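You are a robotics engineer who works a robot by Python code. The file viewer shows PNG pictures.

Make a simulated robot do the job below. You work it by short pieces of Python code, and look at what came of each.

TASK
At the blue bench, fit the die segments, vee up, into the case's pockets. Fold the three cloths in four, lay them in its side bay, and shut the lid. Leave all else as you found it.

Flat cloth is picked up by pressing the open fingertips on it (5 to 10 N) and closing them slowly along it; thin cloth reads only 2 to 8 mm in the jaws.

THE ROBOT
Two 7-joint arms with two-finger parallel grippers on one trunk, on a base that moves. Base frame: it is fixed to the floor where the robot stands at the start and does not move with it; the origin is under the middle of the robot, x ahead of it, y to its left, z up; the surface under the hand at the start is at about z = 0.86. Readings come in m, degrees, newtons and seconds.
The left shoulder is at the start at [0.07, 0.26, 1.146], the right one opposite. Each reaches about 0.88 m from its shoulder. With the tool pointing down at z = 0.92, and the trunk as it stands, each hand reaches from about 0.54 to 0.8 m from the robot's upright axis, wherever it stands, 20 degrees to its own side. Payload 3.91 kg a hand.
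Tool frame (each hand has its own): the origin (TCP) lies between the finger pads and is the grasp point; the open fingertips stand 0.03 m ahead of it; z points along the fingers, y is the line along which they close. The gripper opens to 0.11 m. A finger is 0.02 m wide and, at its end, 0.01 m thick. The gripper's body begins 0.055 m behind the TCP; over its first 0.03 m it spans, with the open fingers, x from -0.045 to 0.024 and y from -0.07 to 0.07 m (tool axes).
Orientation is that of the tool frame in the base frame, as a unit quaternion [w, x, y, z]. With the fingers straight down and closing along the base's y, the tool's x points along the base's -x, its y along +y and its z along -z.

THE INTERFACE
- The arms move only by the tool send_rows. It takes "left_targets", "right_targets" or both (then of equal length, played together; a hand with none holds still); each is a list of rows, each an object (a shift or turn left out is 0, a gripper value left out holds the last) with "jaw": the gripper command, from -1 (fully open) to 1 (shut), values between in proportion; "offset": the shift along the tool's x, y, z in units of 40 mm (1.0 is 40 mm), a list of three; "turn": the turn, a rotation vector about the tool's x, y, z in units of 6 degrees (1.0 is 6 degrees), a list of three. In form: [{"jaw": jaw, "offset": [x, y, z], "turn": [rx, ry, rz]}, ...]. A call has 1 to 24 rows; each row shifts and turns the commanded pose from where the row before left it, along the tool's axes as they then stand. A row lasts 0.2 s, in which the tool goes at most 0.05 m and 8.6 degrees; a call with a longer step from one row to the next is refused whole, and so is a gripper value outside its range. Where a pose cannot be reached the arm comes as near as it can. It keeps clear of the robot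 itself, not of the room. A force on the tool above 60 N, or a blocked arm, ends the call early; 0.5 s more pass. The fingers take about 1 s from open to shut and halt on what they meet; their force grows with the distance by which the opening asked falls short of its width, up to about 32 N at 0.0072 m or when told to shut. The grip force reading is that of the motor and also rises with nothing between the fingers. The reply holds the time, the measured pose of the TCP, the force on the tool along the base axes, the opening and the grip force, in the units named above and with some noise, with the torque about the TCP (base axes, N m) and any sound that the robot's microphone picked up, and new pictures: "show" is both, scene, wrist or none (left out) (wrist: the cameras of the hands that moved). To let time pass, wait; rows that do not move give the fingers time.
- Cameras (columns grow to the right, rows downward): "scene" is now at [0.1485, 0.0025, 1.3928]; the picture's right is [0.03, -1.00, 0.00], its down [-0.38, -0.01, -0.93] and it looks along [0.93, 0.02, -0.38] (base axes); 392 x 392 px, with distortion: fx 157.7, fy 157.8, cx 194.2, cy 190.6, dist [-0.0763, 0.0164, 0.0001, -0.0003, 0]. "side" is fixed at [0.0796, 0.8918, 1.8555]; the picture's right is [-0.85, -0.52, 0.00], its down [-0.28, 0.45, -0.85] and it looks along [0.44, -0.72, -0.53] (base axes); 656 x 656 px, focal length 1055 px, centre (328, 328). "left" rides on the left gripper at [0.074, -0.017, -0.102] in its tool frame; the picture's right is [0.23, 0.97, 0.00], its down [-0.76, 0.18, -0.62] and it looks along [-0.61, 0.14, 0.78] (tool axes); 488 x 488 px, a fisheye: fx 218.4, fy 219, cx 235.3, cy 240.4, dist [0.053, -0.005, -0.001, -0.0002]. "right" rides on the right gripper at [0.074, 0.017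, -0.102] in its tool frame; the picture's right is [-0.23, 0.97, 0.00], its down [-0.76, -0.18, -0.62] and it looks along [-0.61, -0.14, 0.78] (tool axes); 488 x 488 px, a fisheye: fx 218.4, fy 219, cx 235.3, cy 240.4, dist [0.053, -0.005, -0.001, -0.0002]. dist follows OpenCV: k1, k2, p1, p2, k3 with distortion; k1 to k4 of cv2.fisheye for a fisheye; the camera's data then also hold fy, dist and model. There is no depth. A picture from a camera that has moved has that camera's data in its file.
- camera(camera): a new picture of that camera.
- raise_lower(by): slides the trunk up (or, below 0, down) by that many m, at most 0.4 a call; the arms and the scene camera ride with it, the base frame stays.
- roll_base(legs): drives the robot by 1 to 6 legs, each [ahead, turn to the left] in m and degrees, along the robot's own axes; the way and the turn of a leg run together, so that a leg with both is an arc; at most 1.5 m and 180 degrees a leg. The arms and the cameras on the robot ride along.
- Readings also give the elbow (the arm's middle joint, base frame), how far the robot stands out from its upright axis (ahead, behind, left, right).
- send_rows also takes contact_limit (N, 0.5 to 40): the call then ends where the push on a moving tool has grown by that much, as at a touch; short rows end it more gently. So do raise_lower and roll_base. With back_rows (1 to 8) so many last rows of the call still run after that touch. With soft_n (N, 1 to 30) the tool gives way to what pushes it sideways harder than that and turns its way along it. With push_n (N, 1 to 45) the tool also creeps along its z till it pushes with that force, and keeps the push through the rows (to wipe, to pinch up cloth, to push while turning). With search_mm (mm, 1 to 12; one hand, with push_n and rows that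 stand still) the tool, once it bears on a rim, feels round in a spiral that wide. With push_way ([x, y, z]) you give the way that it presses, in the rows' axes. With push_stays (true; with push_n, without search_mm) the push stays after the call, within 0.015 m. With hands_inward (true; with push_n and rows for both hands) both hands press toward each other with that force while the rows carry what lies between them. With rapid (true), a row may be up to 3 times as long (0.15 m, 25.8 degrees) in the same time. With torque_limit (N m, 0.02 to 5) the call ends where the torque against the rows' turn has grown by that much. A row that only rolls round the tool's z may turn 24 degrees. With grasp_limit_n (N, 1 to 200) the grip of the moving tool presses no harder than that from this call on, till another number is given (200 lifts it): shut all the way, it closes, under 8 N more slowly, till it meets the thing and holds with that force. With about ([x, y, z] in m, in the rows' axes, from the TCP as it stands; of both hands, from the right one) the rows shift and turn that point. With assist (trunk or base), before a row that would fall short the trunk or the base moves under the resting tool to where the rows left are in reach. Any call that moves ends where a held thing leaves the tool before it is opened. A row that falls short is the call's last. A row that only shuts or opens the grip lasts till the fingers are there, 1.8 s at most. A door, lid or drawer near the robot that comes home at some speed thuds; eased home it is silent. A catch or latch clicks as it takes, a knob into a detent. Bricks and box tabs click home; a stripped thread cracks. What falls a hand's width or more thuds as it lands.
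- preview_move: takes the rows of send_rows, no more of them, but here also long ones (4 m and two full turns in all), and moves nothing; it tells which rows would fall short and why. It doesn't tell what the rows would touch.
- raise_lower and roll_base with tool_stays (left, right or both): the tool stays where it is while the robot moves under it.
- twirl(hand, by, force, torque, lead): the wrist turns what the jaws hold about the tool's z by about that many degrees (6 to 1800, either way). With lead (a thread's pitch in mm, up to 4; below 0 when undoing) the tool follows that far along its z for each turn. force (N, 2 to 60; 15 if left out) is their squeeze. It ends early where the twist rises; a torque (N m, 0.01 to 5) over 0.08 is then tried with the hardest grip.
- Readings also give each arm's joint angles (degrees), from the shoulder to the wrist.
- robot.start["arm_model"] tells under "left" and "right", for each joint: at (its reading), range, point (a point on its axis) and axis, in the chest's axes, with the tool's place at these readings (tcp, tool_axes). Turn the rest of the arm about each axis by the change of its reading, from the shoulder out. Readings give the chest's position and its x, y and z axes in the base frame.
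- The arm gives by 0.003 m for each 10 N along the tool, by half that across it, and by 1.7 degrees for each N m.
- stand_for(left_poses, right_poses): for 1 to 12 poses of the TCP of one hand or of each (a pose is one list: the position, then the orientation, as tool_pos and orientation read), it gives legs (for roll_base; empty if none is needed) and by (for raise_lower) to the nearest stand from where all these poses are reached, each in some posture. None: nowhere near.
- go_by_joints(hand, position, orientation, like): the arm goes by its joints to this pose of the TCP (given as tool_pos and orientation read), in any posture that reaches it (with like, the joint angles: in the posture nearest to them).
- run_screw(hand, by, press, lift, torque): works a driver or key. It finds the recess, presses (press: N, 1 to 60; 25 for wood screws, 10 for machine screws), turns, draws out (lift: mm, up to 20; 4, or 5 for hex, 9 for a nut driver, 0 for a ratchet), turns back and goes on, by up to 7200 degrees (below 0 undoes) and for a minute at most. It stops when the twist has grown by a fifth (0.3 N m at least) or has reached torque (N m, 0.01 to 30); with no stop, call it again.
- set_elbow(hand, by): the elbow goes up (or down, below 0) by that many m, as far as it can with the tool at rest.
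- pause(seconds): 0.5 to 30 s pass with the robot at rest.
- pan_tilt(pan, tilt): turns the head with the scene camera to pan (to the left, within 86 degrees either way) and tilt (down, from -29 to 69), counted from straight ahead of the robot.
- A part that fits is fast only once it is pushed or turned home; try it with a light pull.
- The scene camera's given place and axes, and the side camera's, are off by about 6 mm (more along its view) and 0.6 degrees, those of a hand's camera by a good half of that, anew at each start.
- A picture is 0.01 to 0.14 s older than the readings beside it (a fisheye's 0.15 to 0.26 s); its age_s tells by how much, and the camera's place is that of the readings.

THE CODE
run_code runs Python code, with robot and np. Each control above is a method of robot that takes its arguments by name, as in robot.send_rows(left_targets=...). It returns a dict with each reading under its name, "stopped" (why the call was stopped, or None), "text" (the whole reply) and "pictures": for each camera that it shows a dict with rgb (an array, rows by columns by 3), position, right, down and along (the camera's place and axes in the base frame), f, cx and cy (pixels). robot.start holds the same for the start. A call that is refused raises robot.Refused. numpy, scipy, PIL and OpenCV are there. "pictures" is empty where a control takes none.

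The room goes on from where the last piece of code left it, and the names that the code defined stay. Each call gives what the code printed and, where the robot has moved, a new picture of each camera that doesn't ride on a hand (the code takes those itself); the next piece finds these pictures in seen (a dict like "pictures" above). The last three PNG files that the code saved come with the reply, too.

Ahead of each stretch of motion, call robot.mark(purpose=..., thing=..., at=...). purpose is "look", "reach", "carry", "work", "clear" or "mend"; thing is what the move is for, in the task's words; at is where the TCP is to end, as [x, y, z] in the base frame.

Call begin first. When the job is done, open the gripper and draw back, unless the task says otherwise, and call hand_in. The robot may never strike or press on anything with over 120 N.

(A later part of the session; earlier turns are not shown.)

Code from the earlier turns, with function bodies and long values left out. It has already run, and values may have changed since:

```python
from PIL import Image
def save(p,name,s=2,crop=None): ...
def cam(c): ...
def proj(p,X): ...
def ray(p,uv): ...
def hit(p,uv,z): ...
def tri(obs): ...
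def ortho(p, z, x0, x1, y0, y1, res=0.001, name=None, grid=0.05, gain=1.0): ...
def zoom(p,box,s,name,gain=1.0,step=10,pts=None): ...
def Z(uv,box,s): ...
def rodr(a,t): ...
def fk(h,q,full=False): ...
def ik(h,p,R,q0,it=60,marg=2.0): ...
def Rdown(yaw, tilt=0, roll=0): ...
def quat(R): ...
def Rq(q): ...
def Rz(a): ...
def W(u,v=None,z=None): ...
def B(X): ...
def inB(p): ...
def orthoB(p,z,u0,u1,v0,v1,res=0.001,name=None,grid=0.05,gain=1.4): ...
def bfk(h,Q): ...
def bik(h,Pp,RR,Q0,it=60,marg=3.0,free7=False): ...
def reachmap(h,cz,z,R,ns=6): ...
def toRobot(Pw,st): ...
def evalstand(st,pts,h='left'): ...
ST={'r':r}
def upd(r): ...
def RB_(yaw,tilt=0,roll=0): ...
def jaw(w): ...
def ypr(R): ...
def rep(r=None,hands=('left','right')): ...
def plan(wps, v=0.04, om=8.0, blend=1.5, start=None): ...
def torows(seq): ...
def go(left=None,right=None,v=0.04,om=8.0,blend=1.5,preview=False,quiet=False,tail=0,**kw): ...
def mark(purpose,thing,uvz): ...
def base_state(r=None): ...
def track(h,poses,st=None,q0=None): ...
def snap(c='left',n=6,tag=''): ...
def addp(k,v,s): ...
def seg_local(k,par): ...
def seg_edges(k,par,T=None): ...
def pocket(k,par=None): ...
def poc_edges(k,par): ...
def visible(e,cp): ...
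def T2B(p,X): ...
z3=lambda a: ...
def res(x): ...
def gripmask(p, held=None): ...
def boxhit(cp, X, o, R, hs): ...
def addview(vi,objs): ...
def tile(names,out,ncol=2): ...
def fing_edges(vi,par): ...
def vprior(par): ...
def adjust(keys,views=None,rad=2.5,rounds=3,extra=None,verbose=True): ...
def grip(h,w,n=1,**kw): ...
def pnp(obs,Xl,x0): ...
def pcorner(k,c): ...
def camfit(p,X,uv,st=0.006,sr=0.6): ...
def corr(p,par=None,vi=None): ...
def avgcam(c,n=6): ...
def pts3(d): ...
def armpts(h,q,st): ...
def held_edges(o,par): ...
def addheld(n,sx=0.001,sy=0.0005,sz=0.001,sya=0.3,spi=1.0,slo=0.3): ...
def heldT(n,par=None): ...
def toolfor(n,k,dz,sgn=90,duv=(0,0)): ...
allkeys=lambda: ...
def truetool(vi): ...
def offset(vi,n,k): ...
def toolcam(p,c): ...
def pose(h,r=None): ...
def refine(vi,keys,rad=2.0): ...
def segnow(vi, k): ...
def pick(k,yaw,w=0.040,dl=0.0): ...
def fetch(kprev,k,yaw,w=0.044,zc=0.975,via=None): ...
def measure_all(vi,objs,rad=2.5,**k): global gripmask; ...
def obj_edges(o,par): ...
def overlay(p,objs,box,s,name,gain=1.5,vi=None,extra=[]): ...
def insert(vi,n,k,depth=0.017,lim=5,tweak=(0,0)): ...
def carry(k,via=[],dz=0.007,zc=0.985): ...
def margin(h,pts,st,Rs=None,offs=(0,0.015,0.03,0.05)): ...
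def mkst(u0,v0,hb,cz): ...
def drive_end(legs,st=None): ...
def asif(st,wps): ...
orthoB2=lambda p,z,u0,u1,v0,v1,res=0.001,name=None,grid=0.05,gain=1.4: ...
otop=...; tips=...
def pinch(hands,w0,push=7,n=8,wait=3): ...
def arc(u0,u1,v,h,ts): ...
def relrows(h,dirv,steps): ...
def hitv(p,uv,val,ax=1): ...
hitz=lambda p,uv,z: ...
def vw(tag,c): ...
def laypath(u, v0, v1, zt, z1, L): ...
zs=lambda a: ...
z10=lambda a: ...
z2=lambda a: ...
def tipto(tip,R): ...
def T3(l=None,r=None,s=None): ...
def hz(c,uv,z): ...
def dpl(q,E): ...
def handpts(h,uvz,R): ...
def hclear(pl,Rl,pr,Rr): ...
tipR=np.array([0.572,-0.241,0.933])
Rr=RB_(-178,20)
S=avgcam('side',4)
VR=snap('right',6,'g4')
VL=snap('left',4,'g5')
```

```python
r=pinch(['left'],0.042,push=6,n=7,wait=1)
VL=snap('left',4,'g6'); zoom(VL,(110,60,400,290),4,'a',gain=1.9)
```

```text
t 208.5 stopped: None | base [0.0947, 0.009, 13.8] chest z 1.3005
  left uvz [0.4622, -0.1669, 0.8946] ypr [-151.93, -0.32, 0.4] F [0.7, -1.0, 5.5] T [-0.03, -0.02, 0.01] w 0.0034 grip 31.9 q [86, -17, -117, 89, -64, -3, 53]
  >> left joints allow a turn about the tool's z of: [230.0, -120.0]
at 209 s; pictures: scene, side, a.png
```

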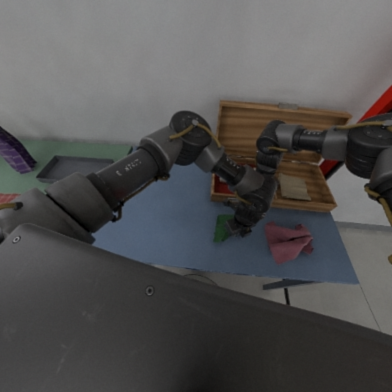

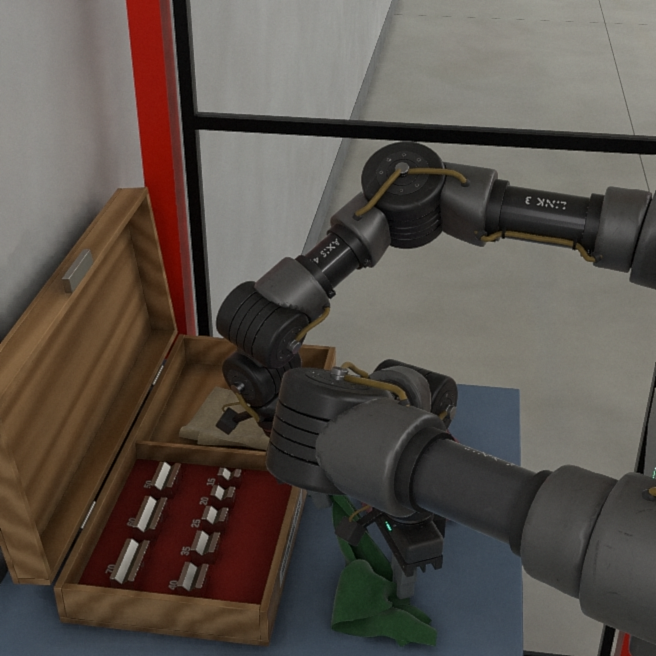

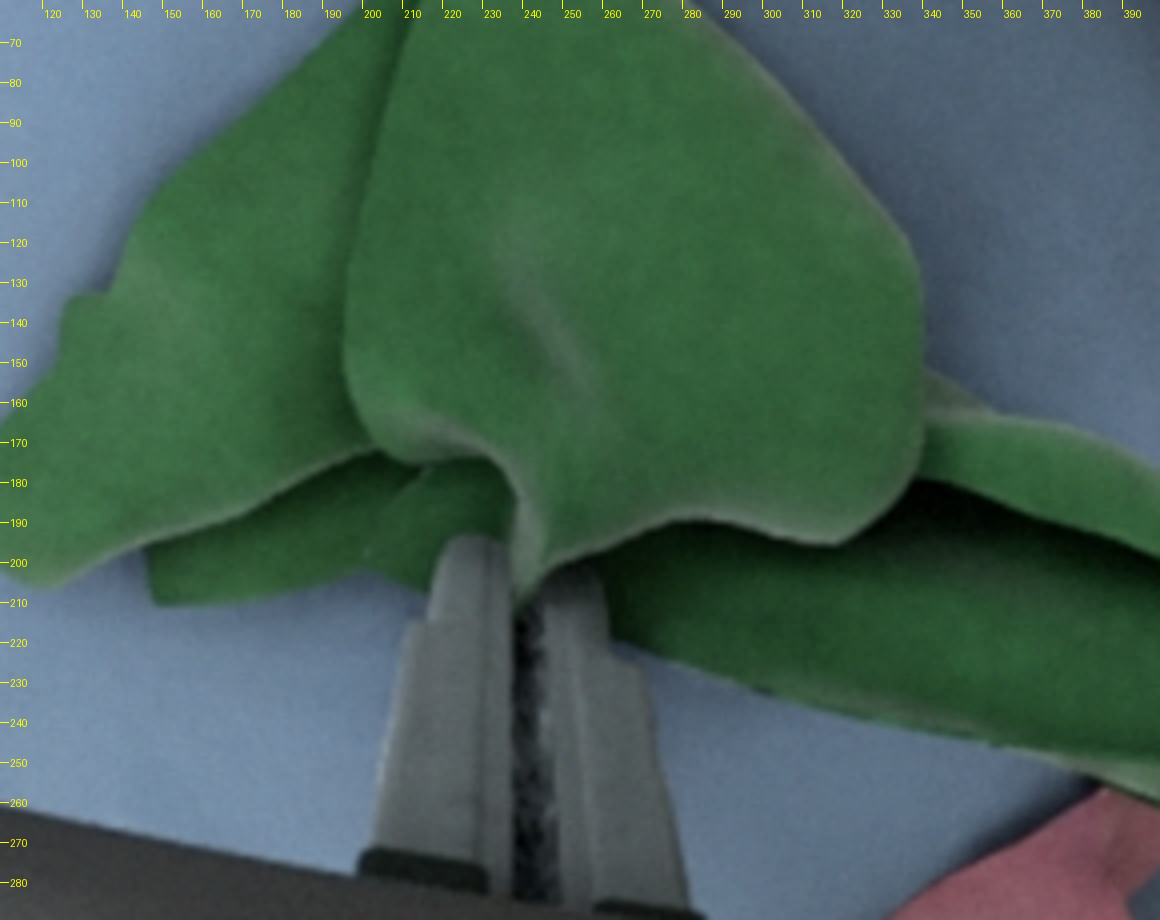

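```python
st22=mkst(0.091,-0.027,21,1.3)
Ls=[((0.44,0.275,1.20),RB_(-180))]; Rs=[((0.44,0.08,1.20),RB_(-205))]
La=asif(st22,Ls)[0]; Ra=asif(st22,Rs)[0]; print(La[0].round(3),Ra[0].round(3))
Lw=[((0.46,-0.155,0.94),RB_(-153)),((0.465,-0.07,1.05),RB_(-175)),((0.51,0.01,1.16),RB_(-198)),La]
Rw=[((0.582,-0.243,0.99),RB_(-178,19)),((0.545,-0.235,1.07),RB_(-200,10)),((0.48,-0.18,1.165),RB_(-222,3)),Ra]
for a,b in zip(Lw,Rw): print(round(np.linalg.norm(np.array(a[0])+0.03*B(a[1][:,2])-np.array(b[0])-0.03*B(b[1][:,2])),3),round(hclear(a[0],a[1],b[0],b[1]),3))
go(left=Lw,right=Rw,preview=True)
def lay2(u0,u1,zt,z1,v,R):
    d=u1-u0
    return [((u0+d*f,v,z),R) for f,z in [(0.0,zt-0.02),(0.12,zt-0.04),(0.35,zt-0.085),(0.6,zt-0.15),(0.82,zt-0.22),(0.95,z1+0.025),(1,z1)]]
go(left=Lw+asif(st22,lay2(0.44,0.69,1.2,0.90,0.275,RB_(-180))),right=Rw+asif(st22,lay2(0.44,0.69,1.2,0.90,0.08,RB_(-205))),preview=True)
```

```text
[0.544 0.063 1.2  ] [ 0.447 -0.106  1.2  ]
0.152 0.044
0.181 0.046
0.192 0.04
0.195 0.043
12 rows; every row is in reach
22 rows; left hand would fall short: row 22 (row 22: joint 3 at its end (1 is at the shoulder); short by 0.005 m and 0.0 degrees; another posture of the arm reaches the last pose; with assist the robot looks for a place from which the rows are in reach)
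at 209 s; pictures: scene, side
```

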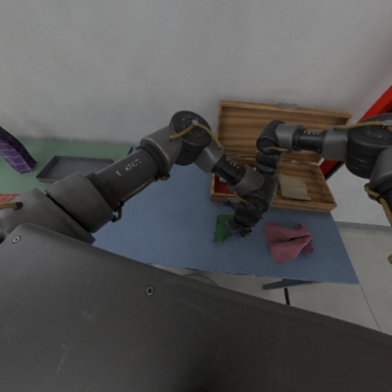

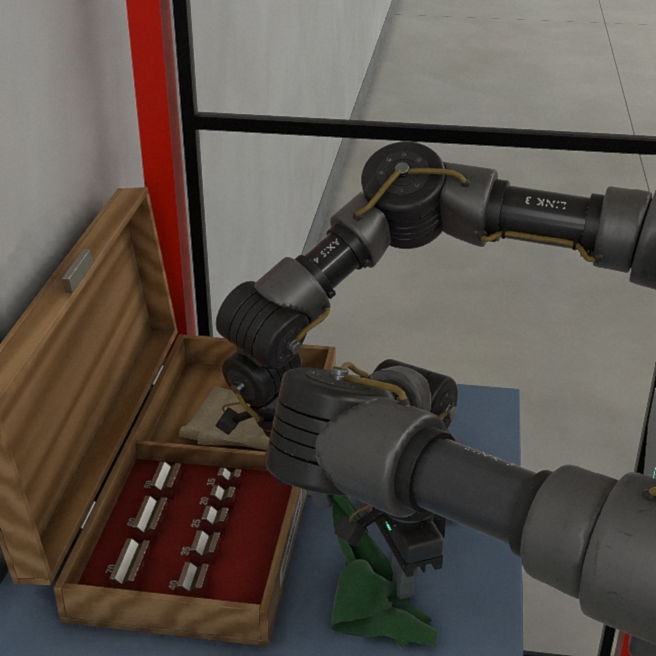

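```python
Ls=[((0.42,0.265,1.20),RB_(-180))]; Rs=[((0.42,0.075,1.20),RB_(-205))]
La=asif(st22,Ls)[0]; Ra=asif(st22,Rs)[0]
Lw=[((0.46,-0.155,0.94),RB_(-153)),((0.462,-0.07,1.05),RB_(-175)),((0.50,0.008,1.16),RB_(-198)),La]
Rw=[((0.582,-0.243,0.99),RB_(-178,19)),((0.54,-0.235,1.07),RB_(-200,10)),((0.468,-0.178,1.165),RB_(-222,3)),Ra]
r=go(left=Lw,right=Rw,preview=True)
if 'every row' in r['text']:
    mark('work','green cloth',La[0])
    go(left=Lw,right=Rw,v=0.03,om=7)
    S=avgcam('side',4); Sc=avgcam('scene',4); VR=snap('right',4,'g7'); VL=snap('left',4,'g7')
    I=Image.new('RGB',(976,488)); I.paste(Image.fromarray(np.clip(VL['rgb']*1.5,0,255).astype(np.uint8)),(0,0)); I.paste(Image.fromarray(np.clip(VR['rgb']*1.5,0,255).astype(np.uint8)),(488,0)); I.resize((1952,976),Image.BICUBIC).save('a.png')
    zoom(Sc,(110,90,310,290),5,'b',gain=1.6)
```

```text
13 rows; every row is in reach
t 212.7 stopped: None | base [0.0947, 0.009, 13.8] chest z 1.2997
  left uvz [0.5204, 0.0621, 1.2] ypr [150.04, 0.63, 0.85] F [-7.6, -10.0, 1.6] T [-0.34, 0.27, -0.04] w 0.0032 grip 31.8 q [128, 24, -105, 125, -70, 29, -10]
  right uvz [0.4306, -0.0967, 1.2025] ypr [124.73, 0.19, -0.66] F [7.7, 9.7, -2.3] T [0.12, -0.09, -0.24] w 0.0027 grip 32.3 q [125, 5, -92, 124, -69, 28, 81]
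  >> left joints allow a turn about the tool's z of: [160.0, -180.0] | right joints allow a turn about the tool's z of: [90.0, -250.0]
at 213 s; pictures: scene, side, a.png, b.png
```

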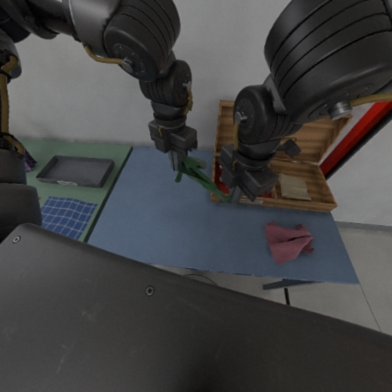

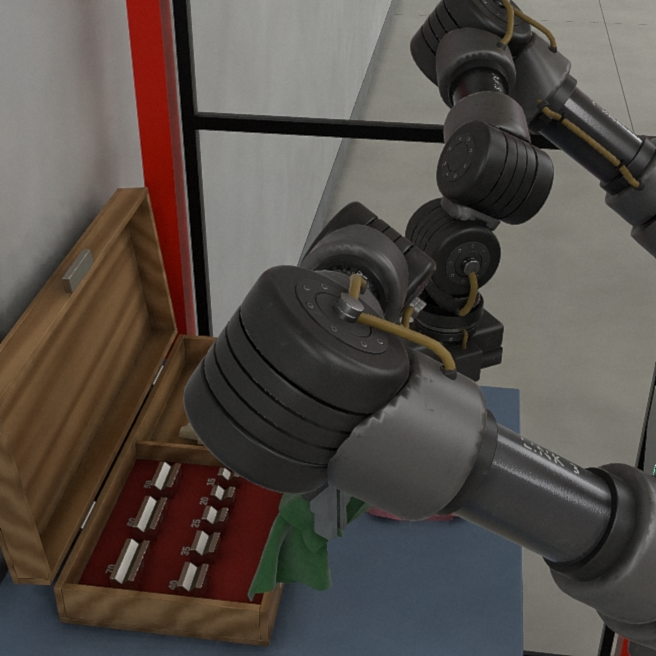

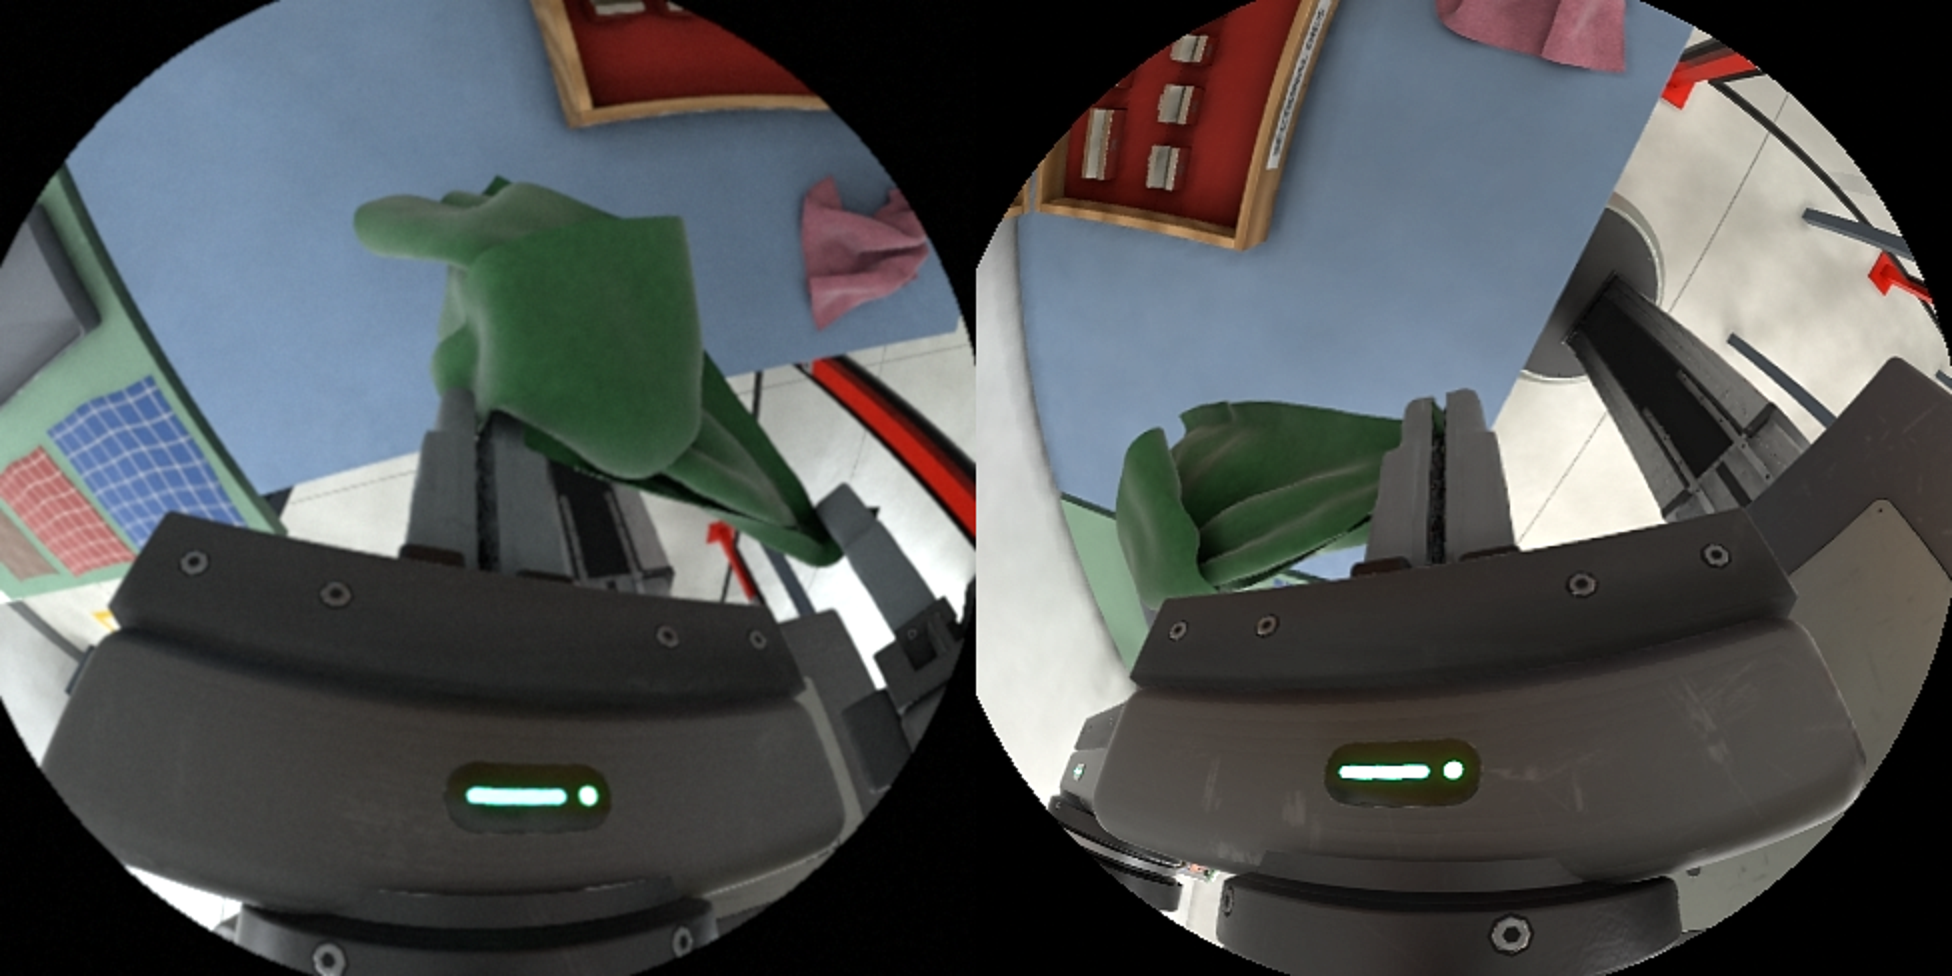

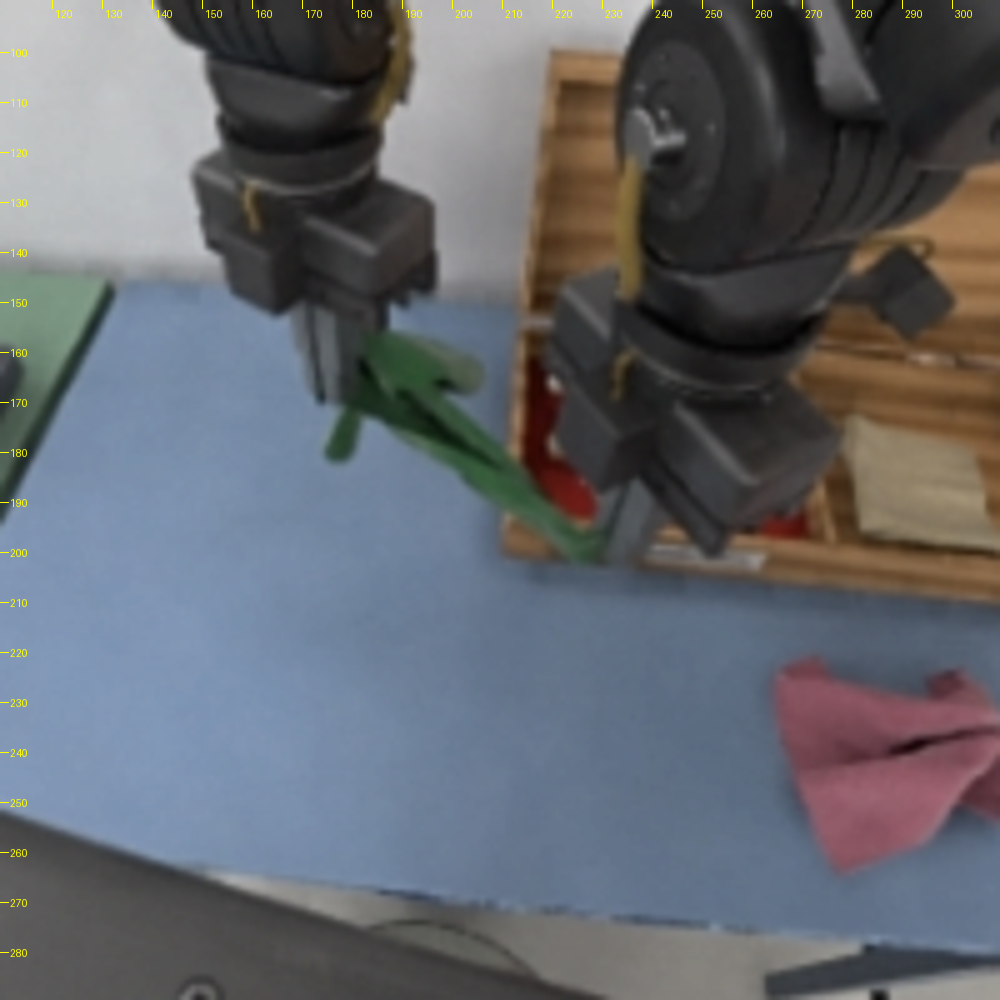

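```python
zoom(VL,(160,75,450,300),5,'a',gain=2.0)
zoom(VR,(55,185,235,315),7,'b',gain=2.4)
zoom(S,(235,470,385,615),7,'c',gain=2.2)
```

```text
at 213 s; pictures: a.png, b.png, c.png
```

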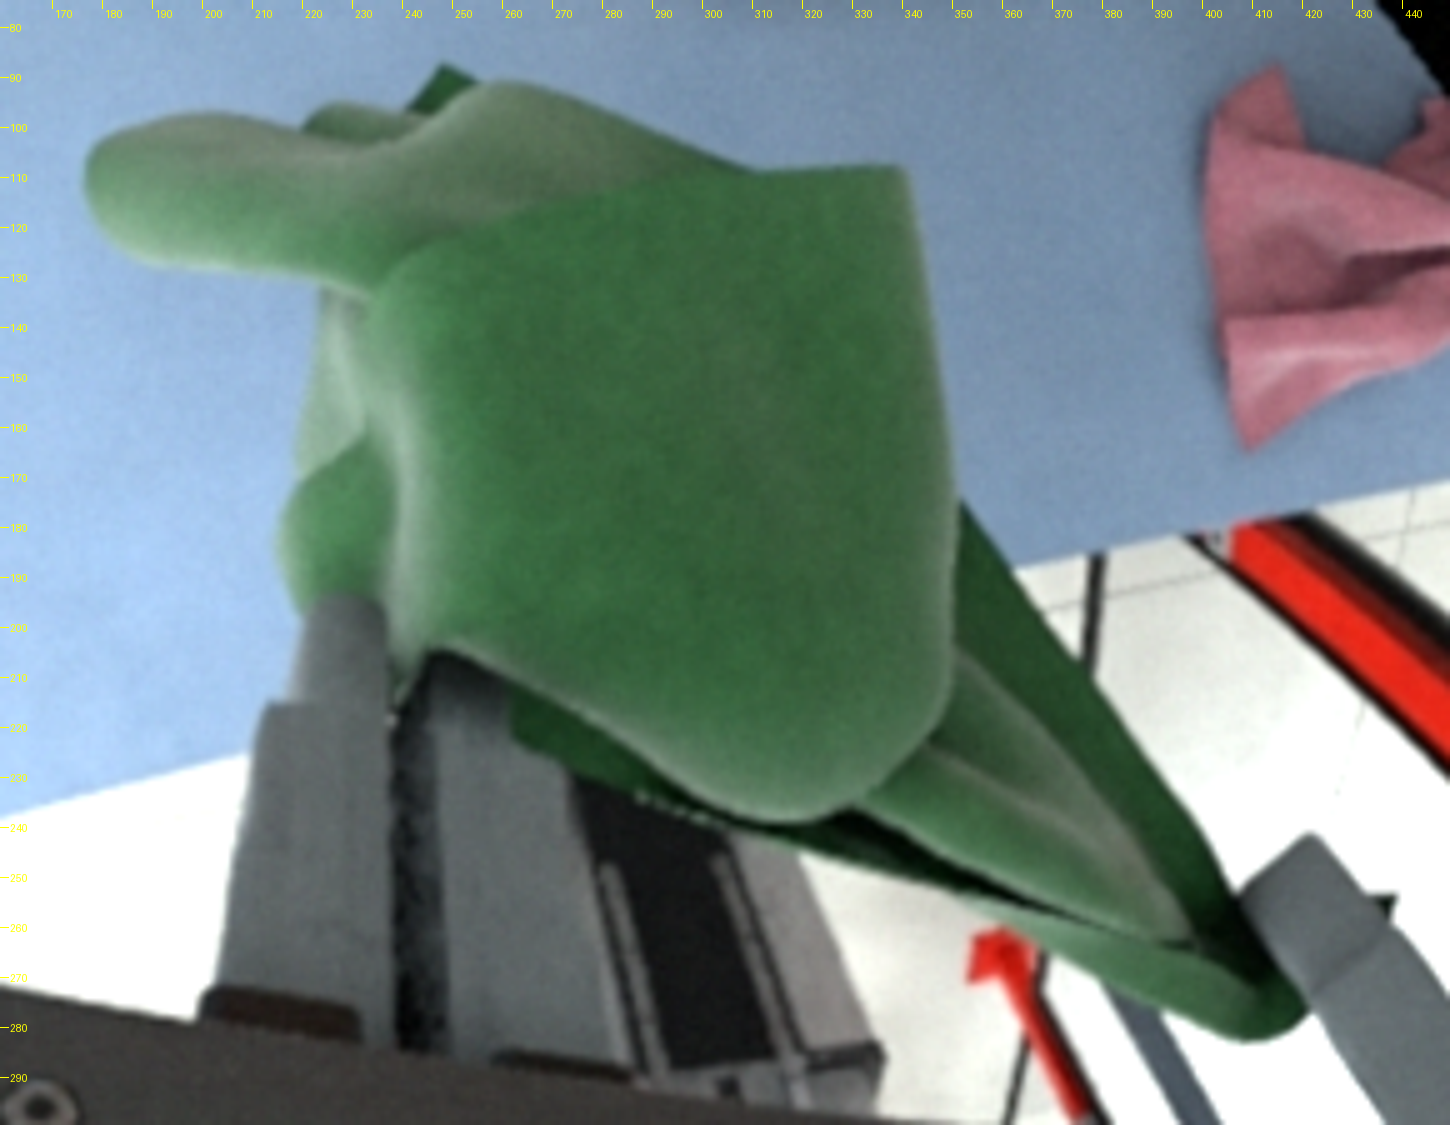

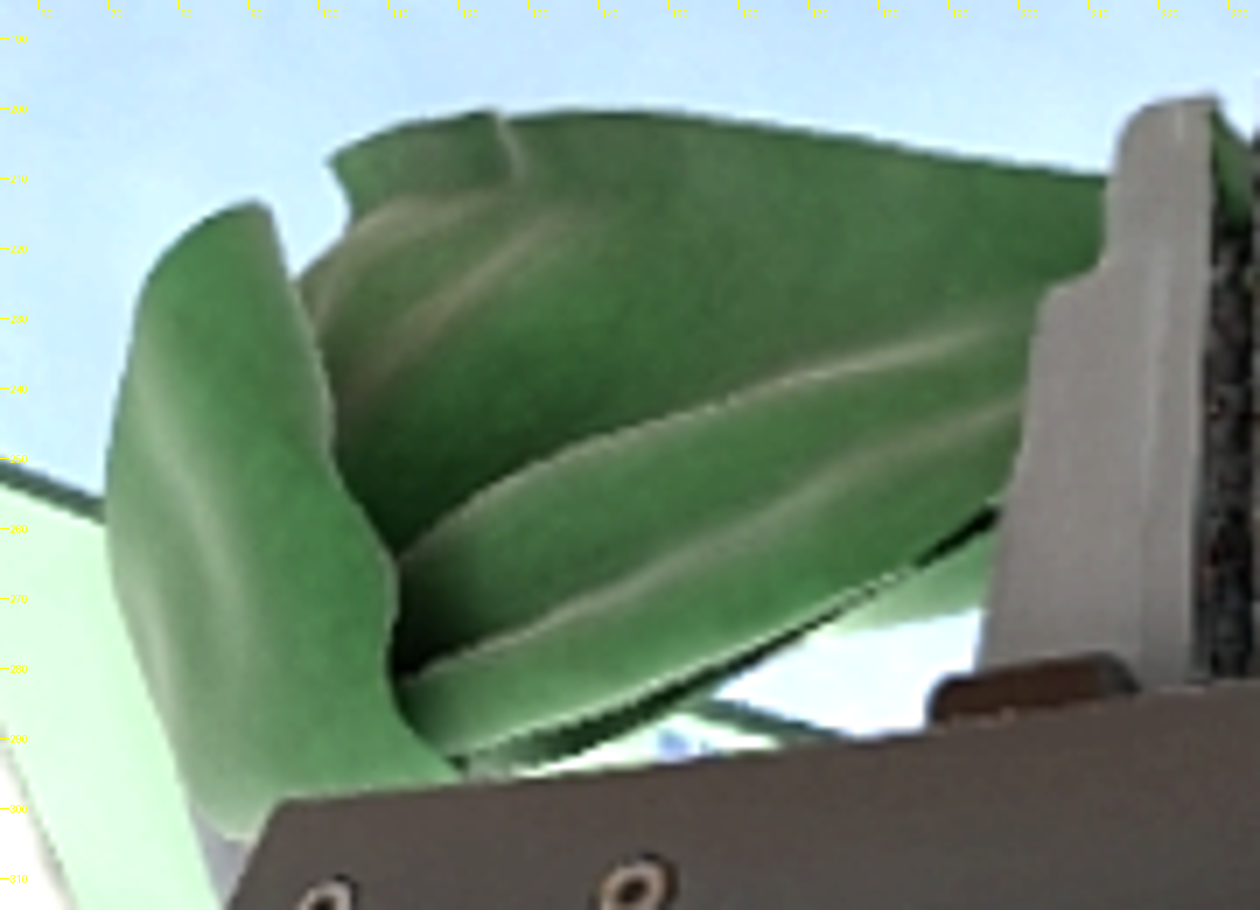

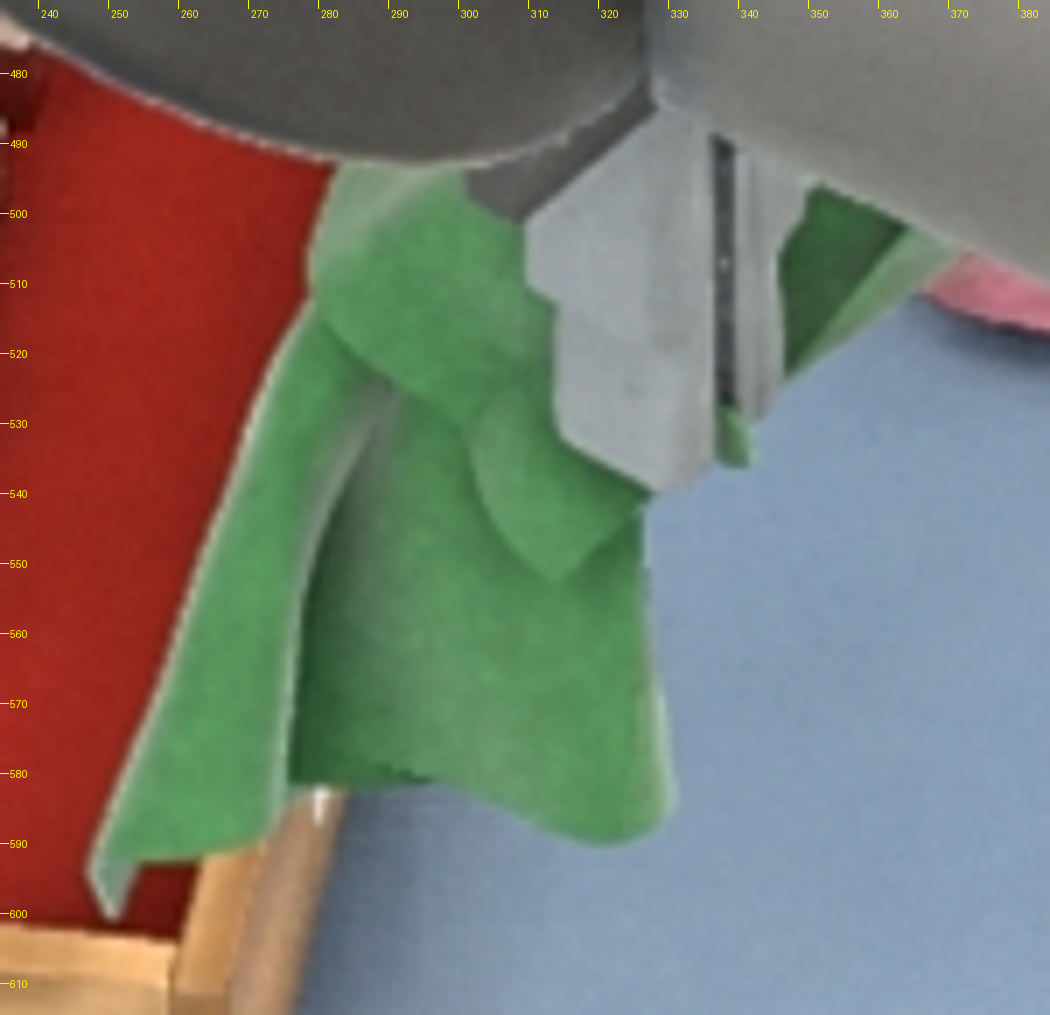

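```python
pl=B(pose('left')[0]); pr=B(pose('right')[0]); d=(pl-pr); d[2]=0; d/=np.linalg.norm(d); print(np.linalg.norm(pl-pr))
mark('mend','green cloth',pl+0.012*d)
go(left=[(pl+0.012*d,None,0.0)],v=0.004,grasp_limit_n=3,tail=2)
rep(None,['right']) if False else print(ST['r']['text'][-900:])
VL=snap('left',4,'g8'); zoom(VL,(130,55,450,300),4,'a',gain=2.0)
```

```text
0.1835384242103015
t 214.6 stopped: stopped in row 7 (left hand): the held thing left the tool; the commanded pose is now the measured one | base [0.0947, 0.009, 13.8] chest z 1.2996
  left uvz [0.5283, 0.0745, 1.199] ypr [150.05, 0.35, -0.09] F [0.3, 0.1, -0.5] T [-0.03, 0.04, -0.01] w 0.0 grip 0.0 q [128, 26, -106, 125, -71, 28, -12]
  >> left joints allow a turn about the tool's z of: [160.0, -180.0] | stopped in row 7 (left hand): the held thing left the tool; the commanded pose is now the measured one
es: [127.8, 25.6, -106.1, 125.1, -71.1, 28.4, -11.9]
left_elbow: [0.344, 0.481, 1.51]
right_tool_pos: [0.4347, 0.0721, 1.2021]
right_orientation: [-0.001, 0.961, -0.277, -0.001]
right_contact_force: [-0.2, -0.3, -0.5]
right_mean force: [-0.04, -0.39, -0.54]
right_ft_torque: [0.02, -0.02, 0.0]
right_gripper_width: 0.0024
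right_finger_force: 32.3
right_joint angles: [124.8, 4.8, -91.9, 124.3, -69.6, 28.7, 80.4]
right_elbow: [0.528, -0.151, 1.516]
left joints allow a turn about the tool's z of: [160.0, -180.0]
trunk travel left (down, up): [-0.81, 0.13]
robot x, y, heading: [0.0947, 0.009, 13.8]
stands out: [0.52, 0.28, 0.47, 0.33]
chest position: [0.0945, 0.0106, 1.2996]
chest axes: [[0.9708, 0.2399, -0.0002], [-0.2399, 0.9708, -0.0002], [0.0001, 0.0003, 1.0]]
head pan, tilt: [15.0, 55.0]
stopped in row 7 (left hand): the held thing left the tool; the commanded pose is now the measured one
at 218 s; pictures: scene, side, a.png
```

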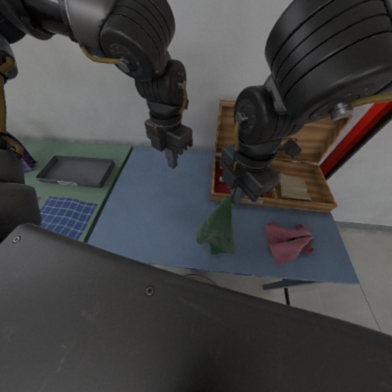

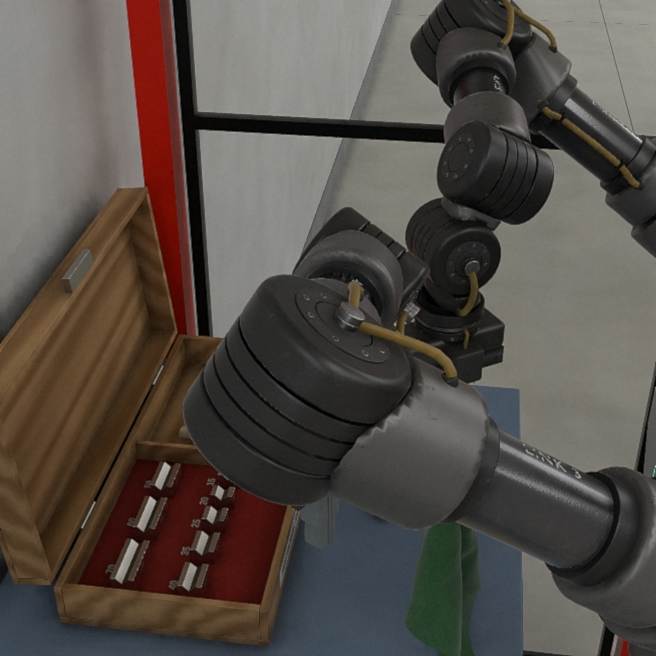

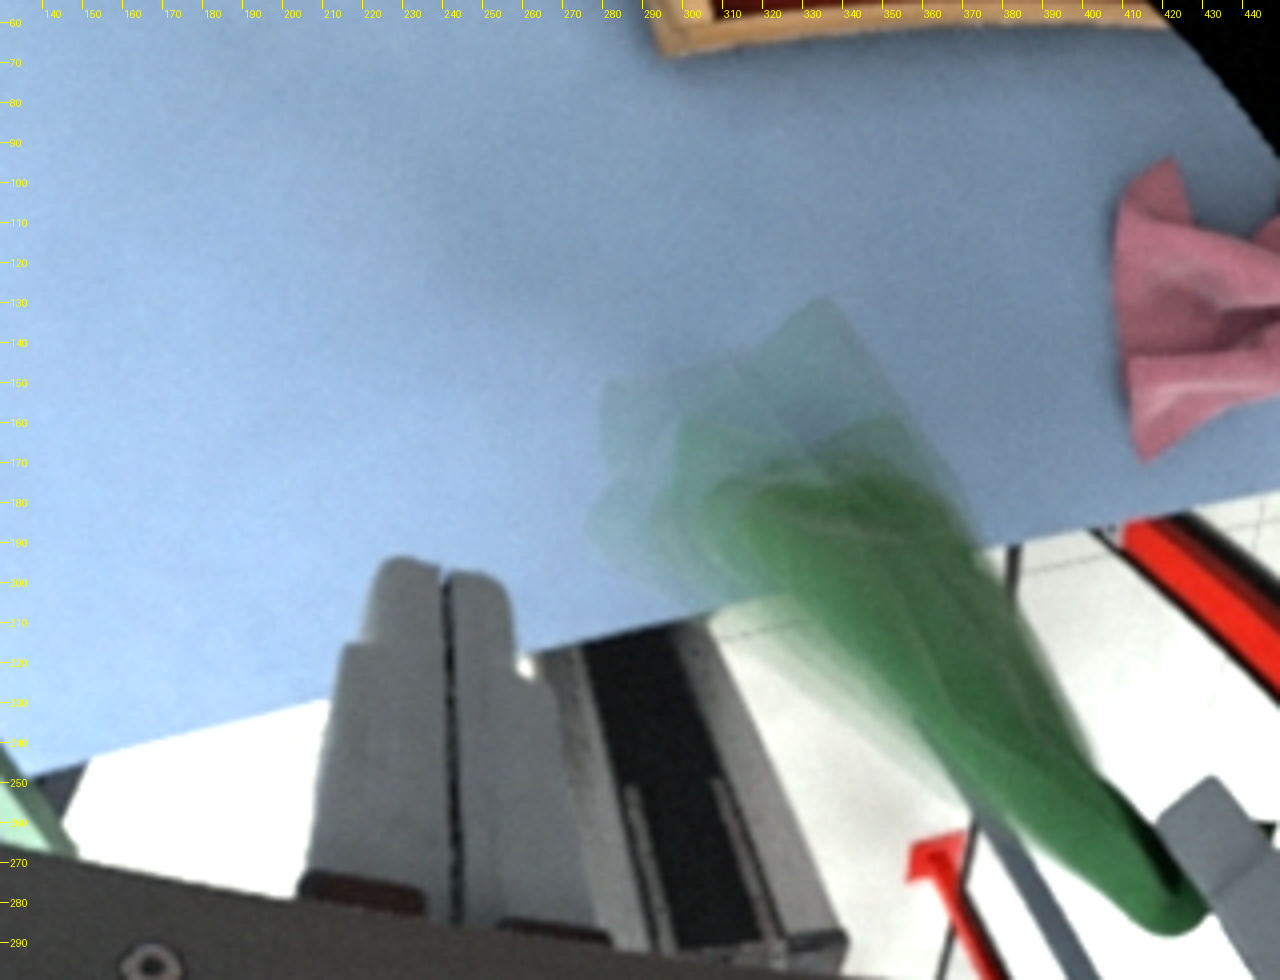

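```python
S=avgcam('side',5); Sc=avgcam('scene',5); VR=snap('right',5,'g9'); VL=snap('left',5,'g9')
rep()
I=Image.new('RGB',(1900,1000))
zoom(VL,(270,130,450,310),5,'t1',gain=2.0); zoom(VR,(130,110,330,290),5,'t2',gain=2.0)
I.paste(Image.open('t1.png'),(0,0)); I.paste(Image.open('t2.png'),(900,0)); I.save('a.png')
zoom(Sc,(170,170,270,280),9,'b',gain=1.9)
zoom(S,(380,490,520,656),6,'c',gain=2.2)
```

```text
t 214.6 stopped: stopped in row 7 (left hand): the held thing left the tool; the commanded pose is now the measured one | base [0.0947, 0.009, 13.8] chest z 1.2996
  left uvz [0.5283, 0.0745, 1.199] ypr [150.05, 0.35, -0.09] F [0.3, 0.1, -0.5] T [-0.03, 0.04, -0.01] w 0.0 grip 0.0 q [128, 26, -106, 125, -71, 28, -12]
  right uvz [0.4292, -0.0997, 1.2021] ypr [125.34, 0.14, -0.08] F [-0.3, -0.2, -0.5] T [0.01, -0.03, 0.0] w 0.0024 grip 32.3 q [125, 5, -92, 124, -70, 29, 80]
  >> left joints allow a turn about the tool's z of: [160.0, -180.0] | stopped in row 7 (left hand): the held thing left the tool; the commanded pose is now the measured one
at 219 s; pictures: a.png, b.png, c.png
```

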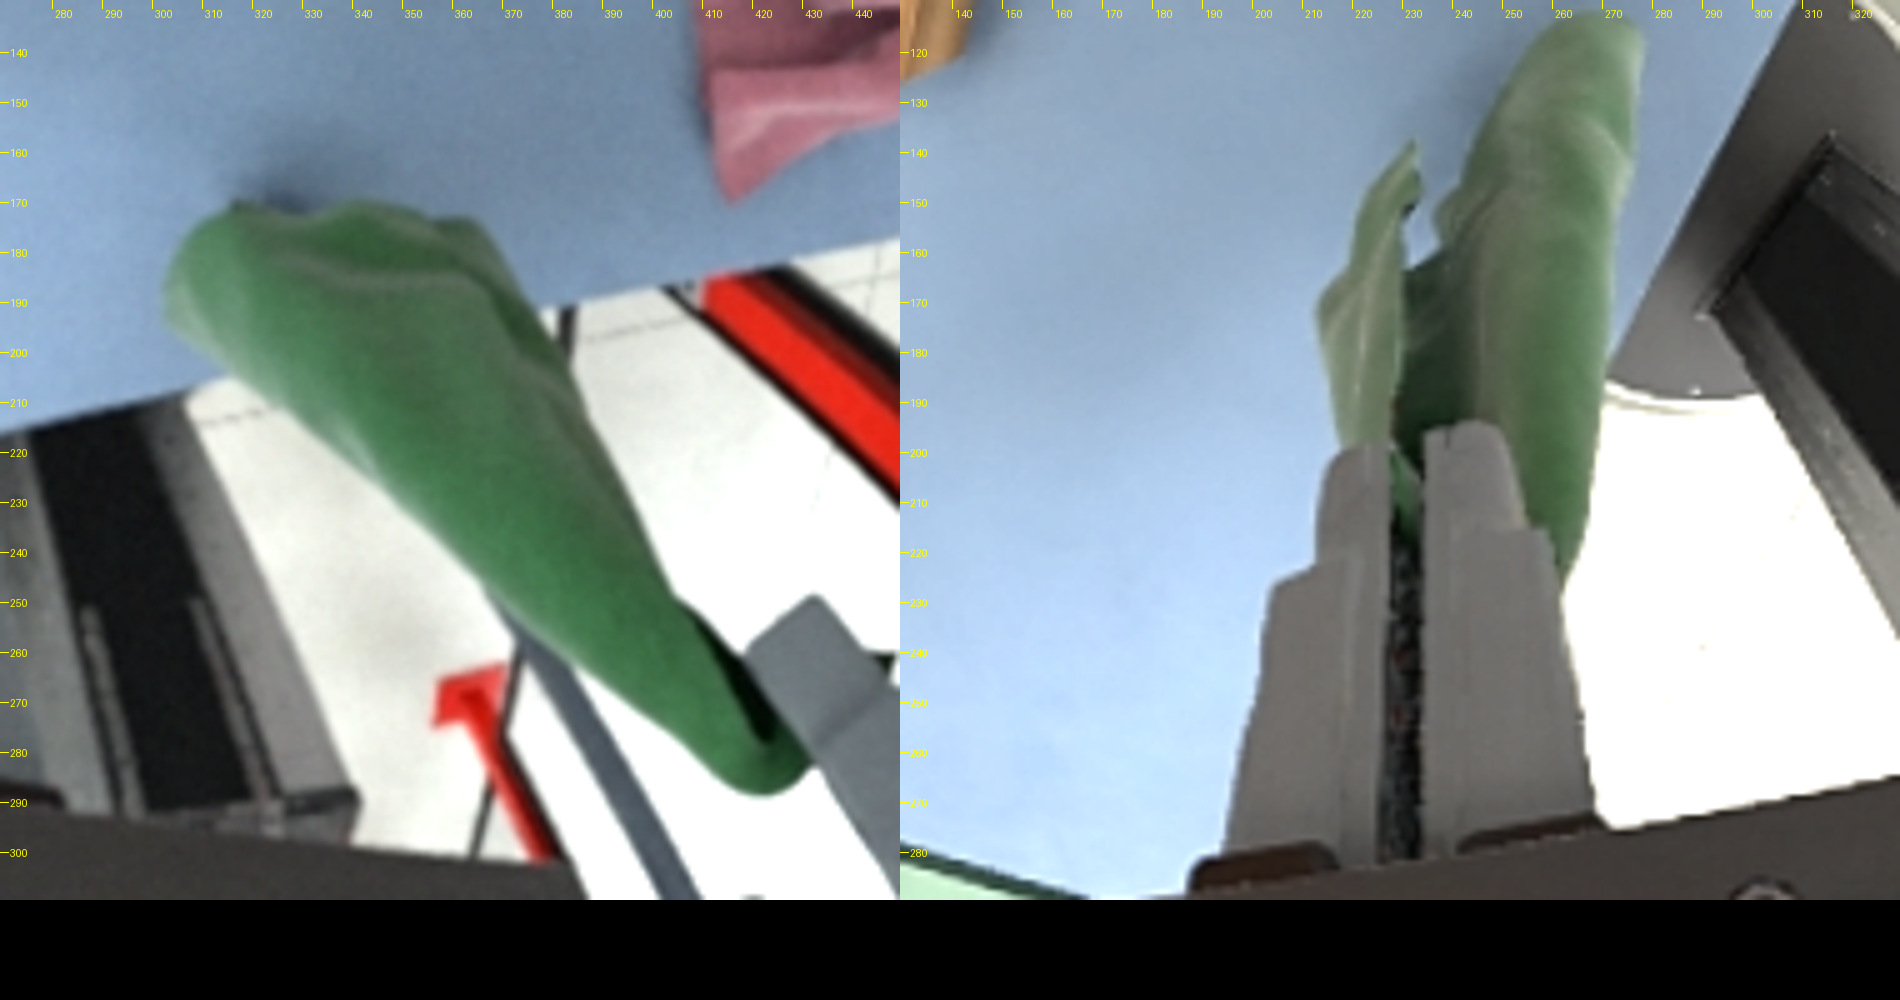

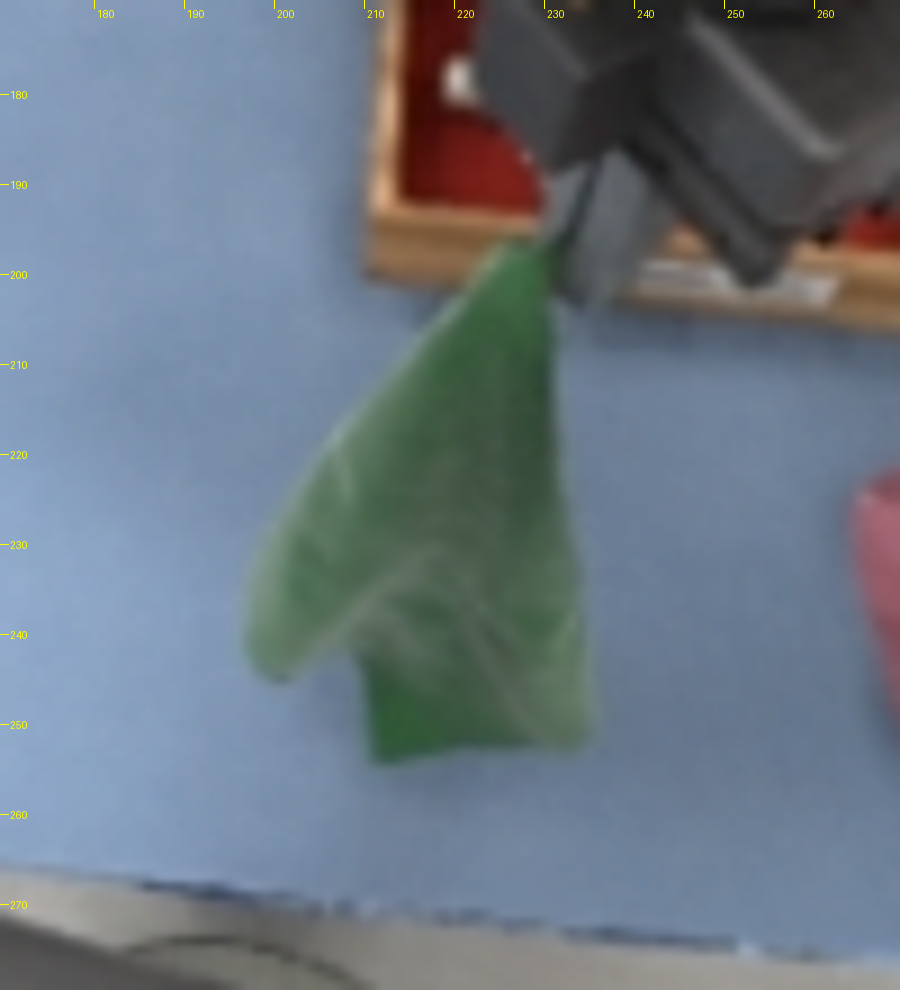

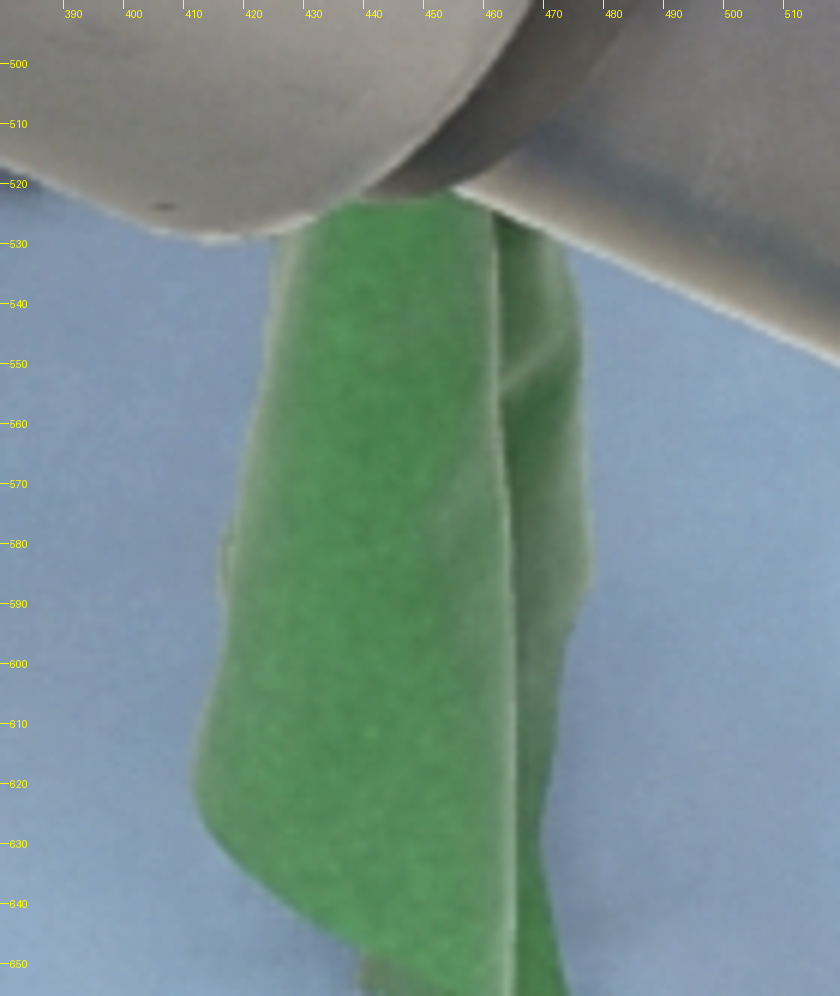

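```python
cr=corr(VR); cl=corr(VL); csn=corr(Sc)
tip=B(pose('right')[0]+0.03*pose('right')[1][:,2])
for uv in [(232,137),(213,170),(229,152),(236,152),(270,113)]:
    for z in (0.90,0.92,0.94):
        X=hz(cr,uv,z); print(uv,X.round(3),round(np.linalg.norm(X-tip),3),proj(cl,X).round(0),proj(csn,X).round(0))
print(ST['r']['text'][:200]); print({h:[(j['range']) for j in robot.start['arm_model'][h]['joints']] for h in ('left',)} if 'joints' in robot.start['arm_model']['left'] else robot.start['arm_model']['left'])
```

```text
(232, 137) [ 0.428 -0.091  0.9  ] 0.271 [332. 163.] [217. 236.]
(232, 137) [ 0.429 -0.095  0.92 ] 0.251 [338. 166.] [219. 234.]
(232, 137) [ 0.431 -0.099  0.94 ] 0.231 [344. 169.] [221. 232.]
(213, 170) [ 0.438 -0.018  0.9  ] 0.284 [296. 166.] [199. 231.]
(213, 170) [ 0.439 -0.026  0.92 ] 0.262 [303. 168.] [201. 230.]
(213, 170) [ 0.44  -0.033  0.94 ] 0.241 [310. 171.] [203. 228.]
(229, 152) [ 0.423 -0.062  0.9  ] 0.274 [319. 168.] [210. 237.]
(229, 152) [ 0.424 -0.068  0.92 ] 0.253 [325. 171.] [212. 234.]
(229, 152) [ 0.426 -0.073  0.94 ] 0.233 [331. 174.] [214. 232.]
(236, 152) [ 0.411 -0.067  0.9  ] 0.274 [322. 173.] [211. 240.]
(236, 152) [ 0.413 -0.072  0.92 ] 0.253 [328. 176.] [213. 238.]
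(236, 152) [ 0.415 -0.077  0.94 ] 0.233 [334. 178.] [215. 235.]
(270, 113) [ 0.383 -0.157  0.9  ] 0.28 [362. 178.] [234. 249.]
(270, 113) [ 0.387 -0.157  0.92 ] 0.261 [367. 180.] [236. 247.]
(270, 113) [ 0.391 -0.158  0.94 ] 0.241 [372. 183.] [237. 244.]
clock: 214.6
left_tool_pos: [0.4596, 0.271, 1.199]
left_orientation: [-0.001, 0.998, -0.065, -0.003]
left_contact_force: [0.2, 0.2, -0.5]
left_mean force: [0.21, 0.42, -0.46]
left_ft_torque: [-0.04, 0
{'at': [141.09, 10.04, -142.16, 67.22, -80.31, 60.03, 127.82], 'range': [[-66.0, 170.0], [-23.0, 147.0], [-147.0, 147.0], [2.0, 144.0], [-84.0, 84.0], [-115.0, 115.0], [-172.0, 172.0]], 'point': [[0.0698, 0.1878, 0.0001], [0.0698, 0.2601, 0.0001], [0.14, 0.2799, 0.0871], [0.3249, 0.3074, 0.2773], [0.5359, 0.206, 0.2847], [0.5771, 0.2591, 0.246], [0.5771, 0.2591, 0.191]], 'axis': [[0.0, -1.0, 0.0], [-0.7782, 0.0, 0.628], [-0.6184, -0.1743, -0.7663], [0.3909, 0.7777, -0.4923], [-0.3062, -0.3946, -0.8664], [-0.7898, 0.6133, -0.0002], [-0.0003, 0.0, 1.0]], 'slides': [False, False, False, False, False, False, False], 'tcp': [0.5771, 0.2591, 0.056], 'tool_axes': [[-1.0, 0.0002, -0.0003], [0.0002, 1.0, 0.0], [0.0003, 0.0, -1.0]]}
at 219 s; pictures: none, as the robot has not moved
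```

```python
def hd(a): return np.array([np.cos(np.radians(a)),np.sin(np.radians(a)),0])
ax=np.array([0.44,-0.10,0])
for H,tl in [(55,65),(70,65),(55,50),(80,70)]:
    Rl=RB_(H-180,tl); tipH=ax+[0,0,1.01]+0.13*hd(H); tipG=ax+[0,0,1.0]-0.015*hd(H)
    Lw=[((0.54,0.07,1.17),RB_(-195,15),0.03),(tipto(tipH,Rl),Rl),(tipto(tipG,Rl),Rl)]
    Rw=[((0.435,-0.10,1.275),RB_(-225)),((0.44,-0.10,1.285),RB_(H-138)),(None,None)]
    print(H,tl); go(left=Lw,right=Rw,preview=True)
    print([ (q.round(0),round(e,4)) for q,e in track('left',[(W(w[0]),w[1]) for w in Lw])][-1])
```

```text
55 65
26 rows; every row is in reach
(array([ 68.,  31., -91., 112., -34.,  20.,  52.]), np.float64(0.0))
70 65
28 rows; every row is in reach
(array([ 66.,  36., -95., 121., -23.,   3.,  59.]), np.float64(0.0))
55 50
26 rows; every row is in reach
(array([ 78.,  27., -96., 117., -40.,  10.,  62.]), np.float64(0.0))
80 70
29 rows; every row is in reach
(array([ 61.,  39., -97., 125., -12.,  -6.,  57.]), np.float64(0.0))
at 219 s; pictures: scene, side
```

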